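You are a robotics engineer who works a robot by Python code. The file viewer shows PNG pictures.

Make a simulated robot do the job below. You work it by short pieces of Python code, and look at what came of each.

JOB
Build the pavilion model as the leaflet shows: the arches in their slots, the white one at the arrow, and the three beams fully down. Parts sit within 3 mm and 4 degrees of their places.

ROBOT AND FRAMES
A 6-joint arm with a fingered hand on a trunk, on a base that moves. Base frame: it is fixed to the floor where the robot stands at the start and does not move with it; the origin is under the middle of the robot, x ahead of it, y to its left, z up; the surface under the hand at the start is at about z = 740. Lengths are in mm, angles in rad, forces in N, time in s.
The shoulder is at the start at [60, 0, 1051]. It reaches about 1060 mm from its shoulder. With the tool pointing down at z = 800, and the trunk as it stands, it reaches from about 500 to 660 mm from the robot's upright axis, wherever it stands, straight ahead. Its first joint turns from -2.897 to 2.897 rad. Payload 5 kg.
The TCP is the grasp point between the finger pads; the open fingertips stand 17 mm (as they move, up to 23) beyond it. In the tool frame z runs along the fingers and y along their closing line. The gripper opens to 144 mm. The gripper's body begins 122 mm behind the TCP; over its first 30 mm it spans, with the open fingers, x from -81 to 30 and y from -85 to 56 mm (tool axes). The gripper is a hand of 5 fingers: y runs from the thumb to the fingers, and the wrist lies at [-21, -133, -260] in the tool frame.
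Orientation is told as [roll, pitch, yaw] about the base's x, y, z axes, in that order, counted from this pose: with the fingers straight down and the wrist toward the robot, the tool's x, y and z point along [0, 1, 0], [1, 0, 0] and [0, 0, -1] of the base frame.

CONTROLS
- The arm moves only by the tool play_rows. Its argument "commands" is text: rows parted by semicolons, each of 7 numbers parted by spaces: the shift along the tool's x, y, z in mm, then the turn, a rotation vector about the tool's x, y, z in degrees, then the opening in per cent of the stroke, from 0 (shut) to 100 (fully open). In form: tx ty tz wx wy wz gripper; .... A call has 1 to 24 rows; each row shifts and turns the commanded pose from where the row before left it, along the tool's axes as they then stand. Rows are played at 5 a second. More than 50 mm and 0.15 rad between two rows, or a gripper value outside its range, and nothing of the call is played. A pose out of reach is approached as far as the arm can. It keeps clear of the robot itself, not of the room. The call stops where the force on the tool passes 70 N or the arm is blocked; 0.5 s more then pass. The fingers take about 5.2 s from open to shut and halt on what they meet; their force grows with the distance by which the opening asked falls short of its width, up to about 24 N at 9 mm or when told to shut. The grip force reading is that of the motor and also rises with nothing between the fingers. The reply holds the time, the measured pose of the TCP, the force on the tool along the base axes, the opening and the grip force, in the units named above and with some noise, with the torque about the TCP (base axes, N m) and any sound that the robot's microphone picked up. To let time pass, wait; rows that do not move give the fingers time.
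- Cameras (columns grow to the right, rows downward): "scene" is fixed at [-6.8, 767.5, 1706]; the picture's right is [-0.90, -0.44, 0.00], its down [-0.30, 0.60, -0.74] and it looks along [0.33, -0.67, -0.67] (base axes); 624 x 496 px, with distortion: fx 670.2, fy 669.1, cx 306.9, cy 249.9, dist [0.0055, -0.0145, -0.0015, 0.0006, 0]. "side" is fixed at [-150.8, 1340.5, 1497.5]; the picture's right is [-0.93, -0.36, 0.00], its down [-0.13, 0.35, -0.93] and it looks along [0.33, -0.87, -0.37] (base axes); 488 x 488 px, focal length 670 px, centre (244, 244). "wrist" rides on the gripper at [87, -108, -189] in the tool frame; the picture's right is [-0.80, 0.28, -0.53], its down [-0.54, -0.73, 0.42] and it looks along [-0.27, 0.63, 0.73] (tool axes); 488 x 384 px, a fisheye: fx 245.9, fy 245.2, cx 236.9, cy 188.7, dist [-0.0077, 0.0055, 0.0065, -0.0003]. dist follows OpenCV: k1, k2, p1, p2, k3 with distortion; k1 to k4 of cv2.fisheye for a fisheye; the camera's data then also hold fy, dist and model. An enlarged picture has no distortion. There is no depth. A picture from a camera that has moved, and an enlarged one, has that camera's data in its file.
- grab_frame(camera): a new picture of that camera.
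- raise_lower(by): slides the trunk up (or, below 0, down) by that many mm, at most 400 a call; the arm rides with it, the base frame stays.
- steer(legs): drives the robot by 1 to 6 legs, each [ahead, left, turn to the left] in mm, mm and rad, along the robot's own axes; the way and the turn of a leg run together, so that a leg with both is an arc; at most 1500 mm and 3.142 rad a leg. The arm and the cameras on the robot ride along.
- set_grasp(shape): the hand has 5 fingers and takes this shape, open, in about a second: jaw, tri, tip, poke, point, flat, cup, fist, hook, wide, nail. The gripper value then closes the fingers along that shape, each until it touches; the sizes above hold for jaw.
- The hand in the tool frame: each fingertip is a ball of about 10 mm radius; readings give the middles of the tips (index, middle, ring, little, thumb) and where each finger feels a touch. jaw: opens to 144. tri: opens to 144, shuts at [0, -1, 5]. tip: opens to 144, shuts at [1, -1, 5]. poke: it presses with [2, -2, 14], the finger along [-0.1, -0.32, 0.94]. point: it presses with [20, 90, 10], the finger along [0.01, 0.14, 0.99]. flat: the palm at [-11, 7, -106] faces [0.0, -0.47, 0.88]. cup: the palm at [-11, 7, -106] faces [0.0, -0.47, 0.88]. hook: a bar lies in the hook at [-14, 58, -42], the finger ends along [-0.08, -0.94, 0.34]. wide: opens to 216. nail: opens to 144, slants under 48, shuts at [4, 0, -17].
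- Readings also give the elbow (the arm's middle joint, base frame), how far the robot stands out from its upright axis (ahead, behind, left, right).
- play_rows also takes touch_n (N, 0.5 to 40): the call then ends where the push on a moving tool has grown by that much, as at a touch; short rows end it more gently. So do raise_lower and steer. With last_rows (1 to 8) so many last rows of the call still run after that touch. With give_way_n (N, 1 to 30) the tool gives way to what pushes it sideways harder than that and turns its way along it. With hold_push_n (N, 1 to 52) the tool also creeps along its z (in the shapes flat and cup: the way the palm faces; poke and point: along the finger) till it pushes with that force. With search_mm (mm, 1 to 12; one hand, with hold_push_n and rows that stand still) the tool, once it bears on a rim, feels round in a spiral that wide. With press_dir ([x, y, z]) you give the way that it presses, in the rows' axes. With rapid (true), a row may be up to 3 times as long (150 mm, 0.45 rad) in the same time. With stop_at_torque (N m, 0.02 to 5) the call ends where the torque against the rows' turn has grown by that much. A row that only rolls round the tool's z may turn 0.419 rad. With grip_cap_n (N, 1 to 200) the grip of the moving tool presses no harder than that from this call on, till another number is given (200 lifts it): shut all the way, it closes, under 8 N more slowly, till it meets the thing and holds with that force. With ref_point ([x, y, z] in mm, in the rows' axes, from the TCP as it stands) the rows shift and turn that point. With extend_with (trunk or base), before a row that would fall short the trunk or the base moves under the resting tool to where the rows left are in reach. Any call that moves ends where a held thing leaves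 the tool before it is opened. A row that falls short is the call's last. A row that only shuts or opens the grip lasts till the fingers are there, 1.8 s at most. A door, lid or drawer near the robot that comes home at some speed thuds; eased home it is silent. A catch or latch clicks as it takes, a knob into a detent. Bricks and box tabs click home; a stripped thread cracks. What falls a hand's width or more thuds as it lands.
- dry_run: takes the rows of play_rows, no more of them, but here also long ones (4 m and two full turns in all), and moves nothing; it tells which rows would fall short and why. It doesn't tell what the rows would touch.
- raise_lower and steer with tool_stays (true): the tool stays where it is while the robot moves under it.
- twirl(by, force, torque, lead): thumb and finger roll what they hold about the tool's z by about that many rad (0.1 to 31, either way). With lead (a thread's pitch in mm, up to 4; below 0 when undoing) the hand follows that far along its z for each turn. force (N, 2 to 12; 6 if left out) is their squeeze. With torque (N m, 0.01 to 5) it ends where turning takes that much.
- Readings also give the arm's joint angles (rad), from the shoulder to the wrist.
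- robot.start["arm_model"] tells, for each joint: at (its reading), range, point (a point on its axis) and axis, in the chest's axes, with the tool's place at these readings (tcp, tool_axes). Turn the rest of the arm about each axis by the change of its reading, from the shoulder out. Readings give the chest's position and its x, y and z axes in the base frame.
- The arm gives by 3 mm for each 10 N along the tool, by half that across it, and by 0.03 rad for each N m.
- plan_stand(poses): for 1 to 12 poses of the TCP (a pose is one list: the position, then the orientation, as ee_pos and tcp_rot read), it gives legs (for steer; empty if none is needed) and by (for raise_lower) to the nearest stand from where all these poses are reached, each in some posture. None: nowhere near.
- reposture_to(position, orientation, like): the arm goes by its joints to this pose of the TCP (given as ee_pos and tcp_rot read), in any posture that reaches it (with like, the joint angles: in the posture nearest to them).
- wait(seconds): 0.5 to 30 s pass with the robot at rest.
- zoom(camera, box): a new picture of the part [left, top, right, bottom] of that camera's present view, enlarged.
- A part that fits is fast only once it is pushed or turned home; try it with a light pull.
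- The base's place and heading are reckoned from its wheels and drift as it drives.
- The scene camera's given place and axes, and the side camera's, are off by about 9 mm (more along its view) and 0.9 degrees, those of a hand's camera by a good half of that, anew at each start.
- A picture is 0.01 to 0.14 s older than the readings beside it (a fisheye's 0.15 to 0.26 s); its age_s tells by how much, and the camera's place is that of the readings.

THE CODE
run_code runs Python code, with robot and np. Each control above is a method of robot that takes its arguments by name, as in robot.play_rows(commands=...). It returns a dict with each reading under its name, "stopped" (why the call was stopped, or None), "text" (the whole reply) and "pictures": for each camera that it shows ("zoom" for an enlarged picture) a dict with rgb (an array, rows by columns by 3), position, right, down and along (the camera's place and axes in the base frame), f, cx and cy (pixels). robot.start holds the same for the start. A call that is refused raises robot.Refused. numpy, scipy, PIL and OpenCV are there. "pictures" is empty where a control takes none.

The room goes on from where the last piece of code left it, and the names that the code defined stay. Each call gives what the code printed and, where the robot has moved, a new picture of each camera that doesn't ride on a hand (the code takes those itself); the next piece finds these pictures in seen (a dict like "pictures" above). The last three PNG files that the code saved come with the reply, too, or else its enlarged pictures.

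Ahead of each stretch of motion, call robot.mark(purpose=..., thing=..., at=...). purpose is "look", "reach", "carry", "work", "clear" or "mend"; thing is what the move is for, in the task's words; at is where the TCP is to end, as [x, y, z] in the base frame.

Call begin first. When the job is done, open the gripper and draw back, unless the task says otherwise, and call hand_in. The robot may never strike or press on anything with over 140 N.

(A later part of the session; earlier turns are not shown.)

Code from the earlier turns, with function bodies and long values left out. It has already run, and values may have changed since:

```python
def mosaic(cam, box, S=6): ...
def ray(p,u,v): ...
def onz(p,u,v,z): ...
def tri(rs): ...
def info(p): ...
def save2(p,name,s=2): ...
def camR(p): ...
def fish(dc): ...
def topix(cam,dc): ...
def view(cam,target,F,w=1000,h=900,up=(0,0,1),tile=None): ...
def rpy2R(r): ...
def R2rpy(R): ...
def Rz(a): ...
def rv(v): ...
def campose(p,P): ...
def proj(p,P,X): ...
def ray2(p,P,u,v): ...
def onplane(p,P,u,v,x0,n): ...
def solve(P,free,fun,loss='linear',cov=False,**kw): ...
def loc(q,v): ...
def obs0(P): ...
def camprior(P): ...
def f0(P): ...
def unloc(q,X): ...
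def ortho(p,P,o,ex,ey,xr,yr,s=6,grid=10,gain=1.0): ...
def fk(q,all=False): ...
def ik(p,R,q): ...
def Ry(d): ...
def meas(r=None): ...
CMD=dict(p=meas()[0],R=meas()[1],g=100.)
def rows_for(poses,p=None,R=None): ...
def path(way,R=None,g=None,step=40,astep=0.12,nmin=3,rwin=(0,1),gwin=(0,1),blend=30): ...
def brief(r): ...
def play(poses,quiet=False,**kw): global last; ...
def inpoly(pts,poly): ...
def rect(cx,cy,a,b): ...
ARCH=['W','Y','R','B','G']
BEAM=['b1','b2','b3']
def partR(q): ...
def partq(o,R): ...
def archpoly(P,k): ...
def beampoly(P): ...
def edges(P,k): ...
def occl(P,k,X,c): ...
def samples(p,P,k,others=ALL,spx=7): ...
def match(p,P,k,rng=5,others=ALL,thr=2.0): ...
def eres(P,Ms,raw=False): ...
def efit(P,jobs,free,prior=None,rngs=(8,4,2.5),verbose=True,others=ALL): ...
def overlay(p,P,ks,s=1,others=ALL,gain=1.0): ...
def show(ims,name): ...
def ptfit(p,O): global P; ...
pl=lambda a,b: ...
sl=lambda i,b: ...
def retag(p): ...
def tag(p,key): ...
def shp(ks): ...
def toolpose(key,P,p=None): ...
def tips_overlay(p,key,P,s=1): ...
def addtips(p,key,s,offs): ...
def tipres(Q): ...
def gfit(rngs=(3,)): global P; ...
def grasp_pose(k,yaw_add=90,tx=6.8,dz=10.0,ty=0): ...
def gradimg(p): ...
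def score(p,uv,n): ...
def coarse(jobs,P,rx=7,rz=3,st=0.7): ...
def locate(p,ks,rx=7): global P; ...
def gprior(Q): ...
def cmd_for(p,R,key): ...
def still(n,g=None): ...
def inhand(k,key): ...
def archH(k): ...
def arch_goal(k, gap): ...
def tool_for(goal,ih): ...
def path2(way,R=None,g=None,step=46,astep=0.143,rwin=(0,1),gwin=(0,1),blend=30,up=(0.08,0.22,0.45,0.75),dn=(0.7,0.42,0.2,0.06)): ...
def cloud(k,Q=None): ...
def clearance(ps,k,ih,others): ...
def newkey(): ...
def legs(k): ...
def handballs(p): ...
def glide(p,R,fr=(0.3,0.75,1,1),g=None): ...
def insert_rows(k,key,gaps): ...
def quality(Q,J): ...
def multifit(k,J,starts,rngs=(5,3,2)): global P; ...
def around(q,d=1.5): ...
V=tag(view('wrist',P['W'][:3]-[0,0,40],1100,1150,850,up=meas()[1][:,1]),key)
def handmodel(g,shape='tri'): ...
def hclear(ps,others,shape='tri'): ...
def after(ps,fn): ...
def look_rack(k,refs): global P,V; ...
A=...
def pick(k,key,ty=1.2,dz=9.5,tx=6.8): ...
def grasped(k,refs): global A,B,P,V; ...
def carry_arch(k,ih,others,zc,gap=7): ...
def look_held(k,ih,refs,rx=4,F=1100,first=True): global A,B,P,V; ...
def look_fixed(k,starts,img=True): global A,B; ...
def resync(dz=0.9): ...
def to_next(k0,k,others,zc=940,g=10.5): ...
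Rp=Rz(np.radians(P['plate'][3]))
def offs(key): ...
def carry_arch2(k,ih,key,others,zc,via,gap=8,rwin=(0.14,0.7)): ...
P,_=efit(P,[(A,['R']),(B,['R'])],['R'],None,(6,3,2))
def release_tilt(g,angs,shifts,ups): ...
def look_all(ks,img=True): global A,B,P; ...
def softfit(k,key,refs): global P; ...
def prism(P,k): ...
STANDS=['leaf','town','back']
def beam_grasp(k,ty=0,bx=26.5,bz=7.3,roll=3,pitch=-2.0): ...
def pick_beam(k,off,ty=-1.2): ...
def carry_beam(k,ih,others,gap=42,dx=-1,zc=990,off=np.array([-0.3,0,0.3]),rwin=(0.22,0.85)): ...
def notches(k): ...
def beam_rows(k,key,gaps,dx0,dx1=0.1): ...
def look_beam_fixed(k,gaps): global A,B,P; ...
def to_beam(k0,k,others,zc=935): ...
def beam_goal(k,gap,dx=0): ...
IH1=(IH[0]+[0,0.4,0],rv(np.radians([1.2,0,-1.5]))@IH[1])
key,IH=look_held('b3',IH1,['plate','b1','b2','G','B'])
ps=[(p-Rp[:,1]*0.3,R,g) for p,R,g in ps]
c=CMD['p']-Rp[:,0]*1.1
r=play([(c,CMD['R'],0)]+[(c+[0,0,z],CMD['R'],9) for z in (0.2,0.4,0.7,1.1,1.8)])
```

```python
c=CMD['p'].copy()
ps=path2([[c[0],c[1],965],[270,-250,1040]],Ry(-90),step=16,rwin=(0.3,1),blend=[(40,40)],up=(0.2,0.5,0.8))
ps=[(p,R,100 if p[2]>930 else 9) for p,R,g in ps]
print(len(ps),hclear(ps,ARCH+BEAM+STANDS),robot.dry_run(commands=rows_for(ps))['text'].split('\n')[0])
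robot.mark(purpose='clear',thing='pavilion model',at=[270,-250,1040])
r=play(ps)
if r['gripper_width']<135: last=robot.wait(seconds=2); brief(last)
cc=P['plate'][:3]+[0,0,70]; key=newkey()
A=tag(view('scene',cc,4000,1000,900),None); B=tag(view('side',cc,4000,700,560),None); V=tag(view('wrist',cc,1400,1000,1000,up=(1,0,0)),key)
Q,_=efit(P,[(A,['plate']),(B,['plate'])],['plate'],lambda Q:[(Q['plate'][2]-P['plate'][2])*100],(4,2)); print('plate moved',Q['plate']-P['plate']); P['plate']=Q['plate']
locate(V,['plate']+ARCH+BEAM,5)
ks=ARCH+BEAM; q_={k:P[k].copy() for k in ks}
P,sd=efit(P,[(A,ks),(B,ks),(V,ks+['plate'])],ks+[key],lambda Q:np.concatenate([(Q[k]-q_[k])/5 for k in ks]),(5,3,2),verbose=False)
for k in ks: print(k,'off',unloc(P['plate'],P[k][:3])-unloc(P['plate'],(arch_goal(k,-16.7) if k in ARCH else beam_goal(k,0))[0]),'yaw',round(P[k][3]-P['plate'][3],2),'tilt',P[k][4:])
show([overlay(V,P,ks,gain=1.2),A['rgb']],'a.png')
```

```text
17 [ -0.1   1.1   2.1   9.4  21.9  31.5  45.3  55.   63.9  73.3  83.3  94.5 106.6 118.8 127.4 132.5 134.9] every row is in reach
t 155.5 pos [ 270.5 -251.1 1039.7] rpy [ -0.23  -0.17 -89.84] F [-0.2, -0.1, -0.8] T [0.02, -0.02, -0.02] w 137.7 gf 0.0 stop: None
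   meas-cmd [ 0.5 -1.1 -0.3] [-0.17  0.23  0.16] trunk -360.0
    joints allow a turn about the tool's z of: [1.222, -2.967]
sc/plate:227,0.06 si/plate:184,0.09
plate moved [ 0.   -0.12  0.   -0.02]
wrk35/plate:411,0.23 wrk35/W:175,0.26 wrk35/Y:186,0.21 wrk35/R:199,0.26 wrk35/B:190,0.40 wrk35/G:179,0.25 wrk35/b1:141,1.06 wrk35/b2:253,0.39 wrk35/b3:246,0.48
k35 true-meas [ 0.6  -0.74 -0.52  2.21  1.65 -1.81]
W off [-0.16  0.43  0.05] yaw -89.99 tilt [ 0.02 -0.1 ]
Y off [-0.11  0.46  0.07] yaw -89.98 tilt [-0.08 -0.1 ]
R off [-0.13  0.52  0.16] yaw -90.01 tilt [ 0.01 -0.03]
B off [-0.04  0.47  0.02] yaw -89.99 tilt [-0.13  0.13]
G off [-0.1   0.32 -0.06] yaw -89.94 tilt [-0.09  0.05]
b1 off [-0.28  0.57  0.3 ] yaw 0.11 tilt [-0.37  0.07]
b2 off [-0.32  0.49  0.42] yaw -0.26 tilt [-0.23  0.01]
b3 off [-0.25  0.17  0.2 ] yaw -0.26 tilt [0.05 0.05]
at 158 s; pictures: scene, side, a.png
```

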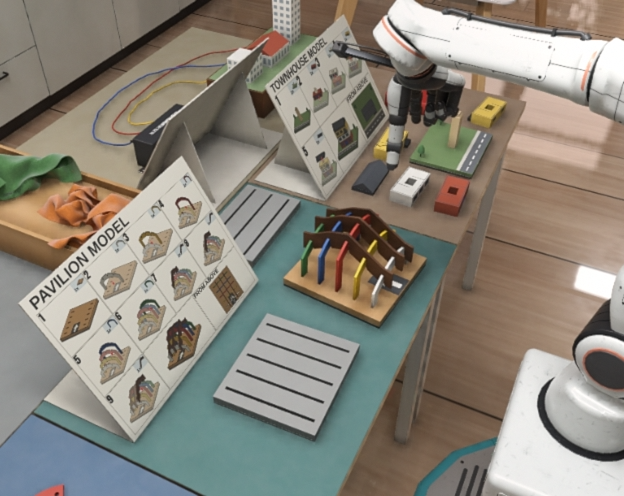

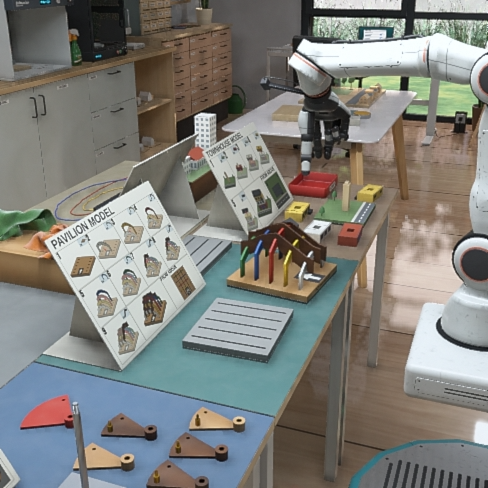

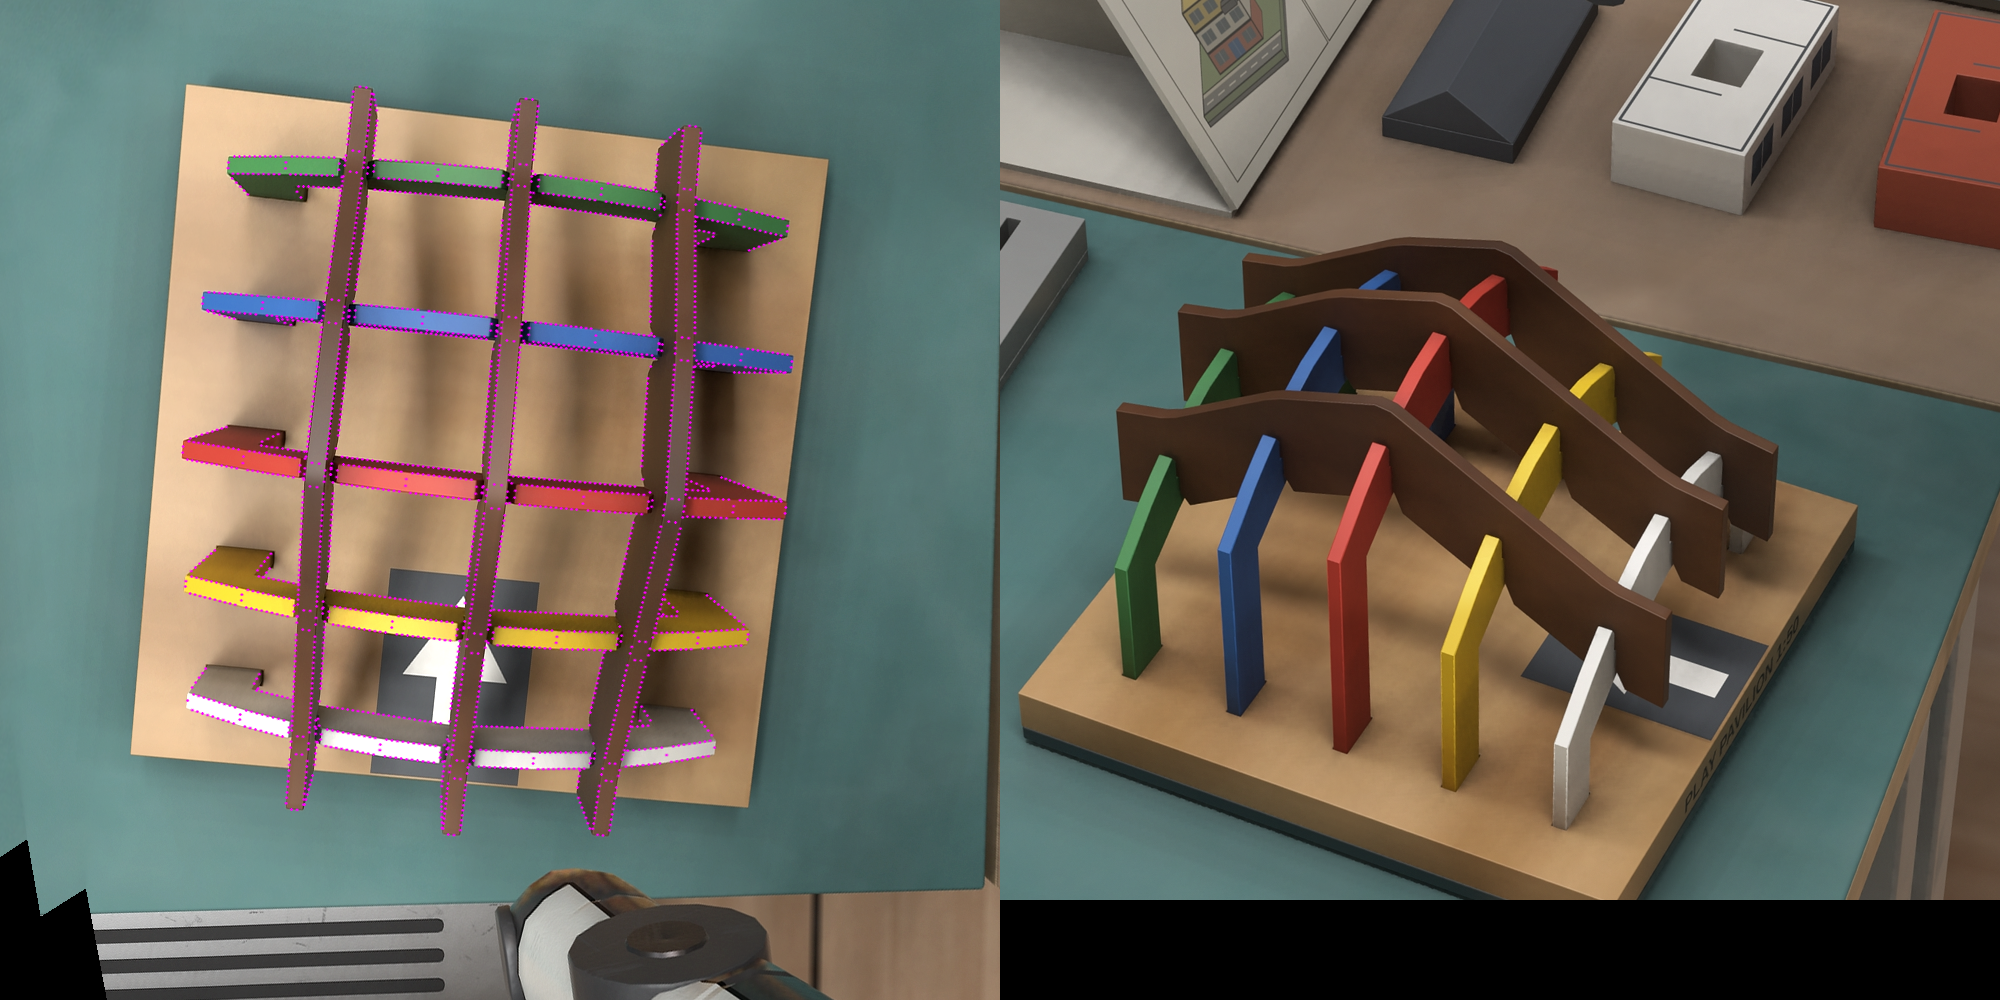

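Request:
hand_in()

```text
Handed in.
```

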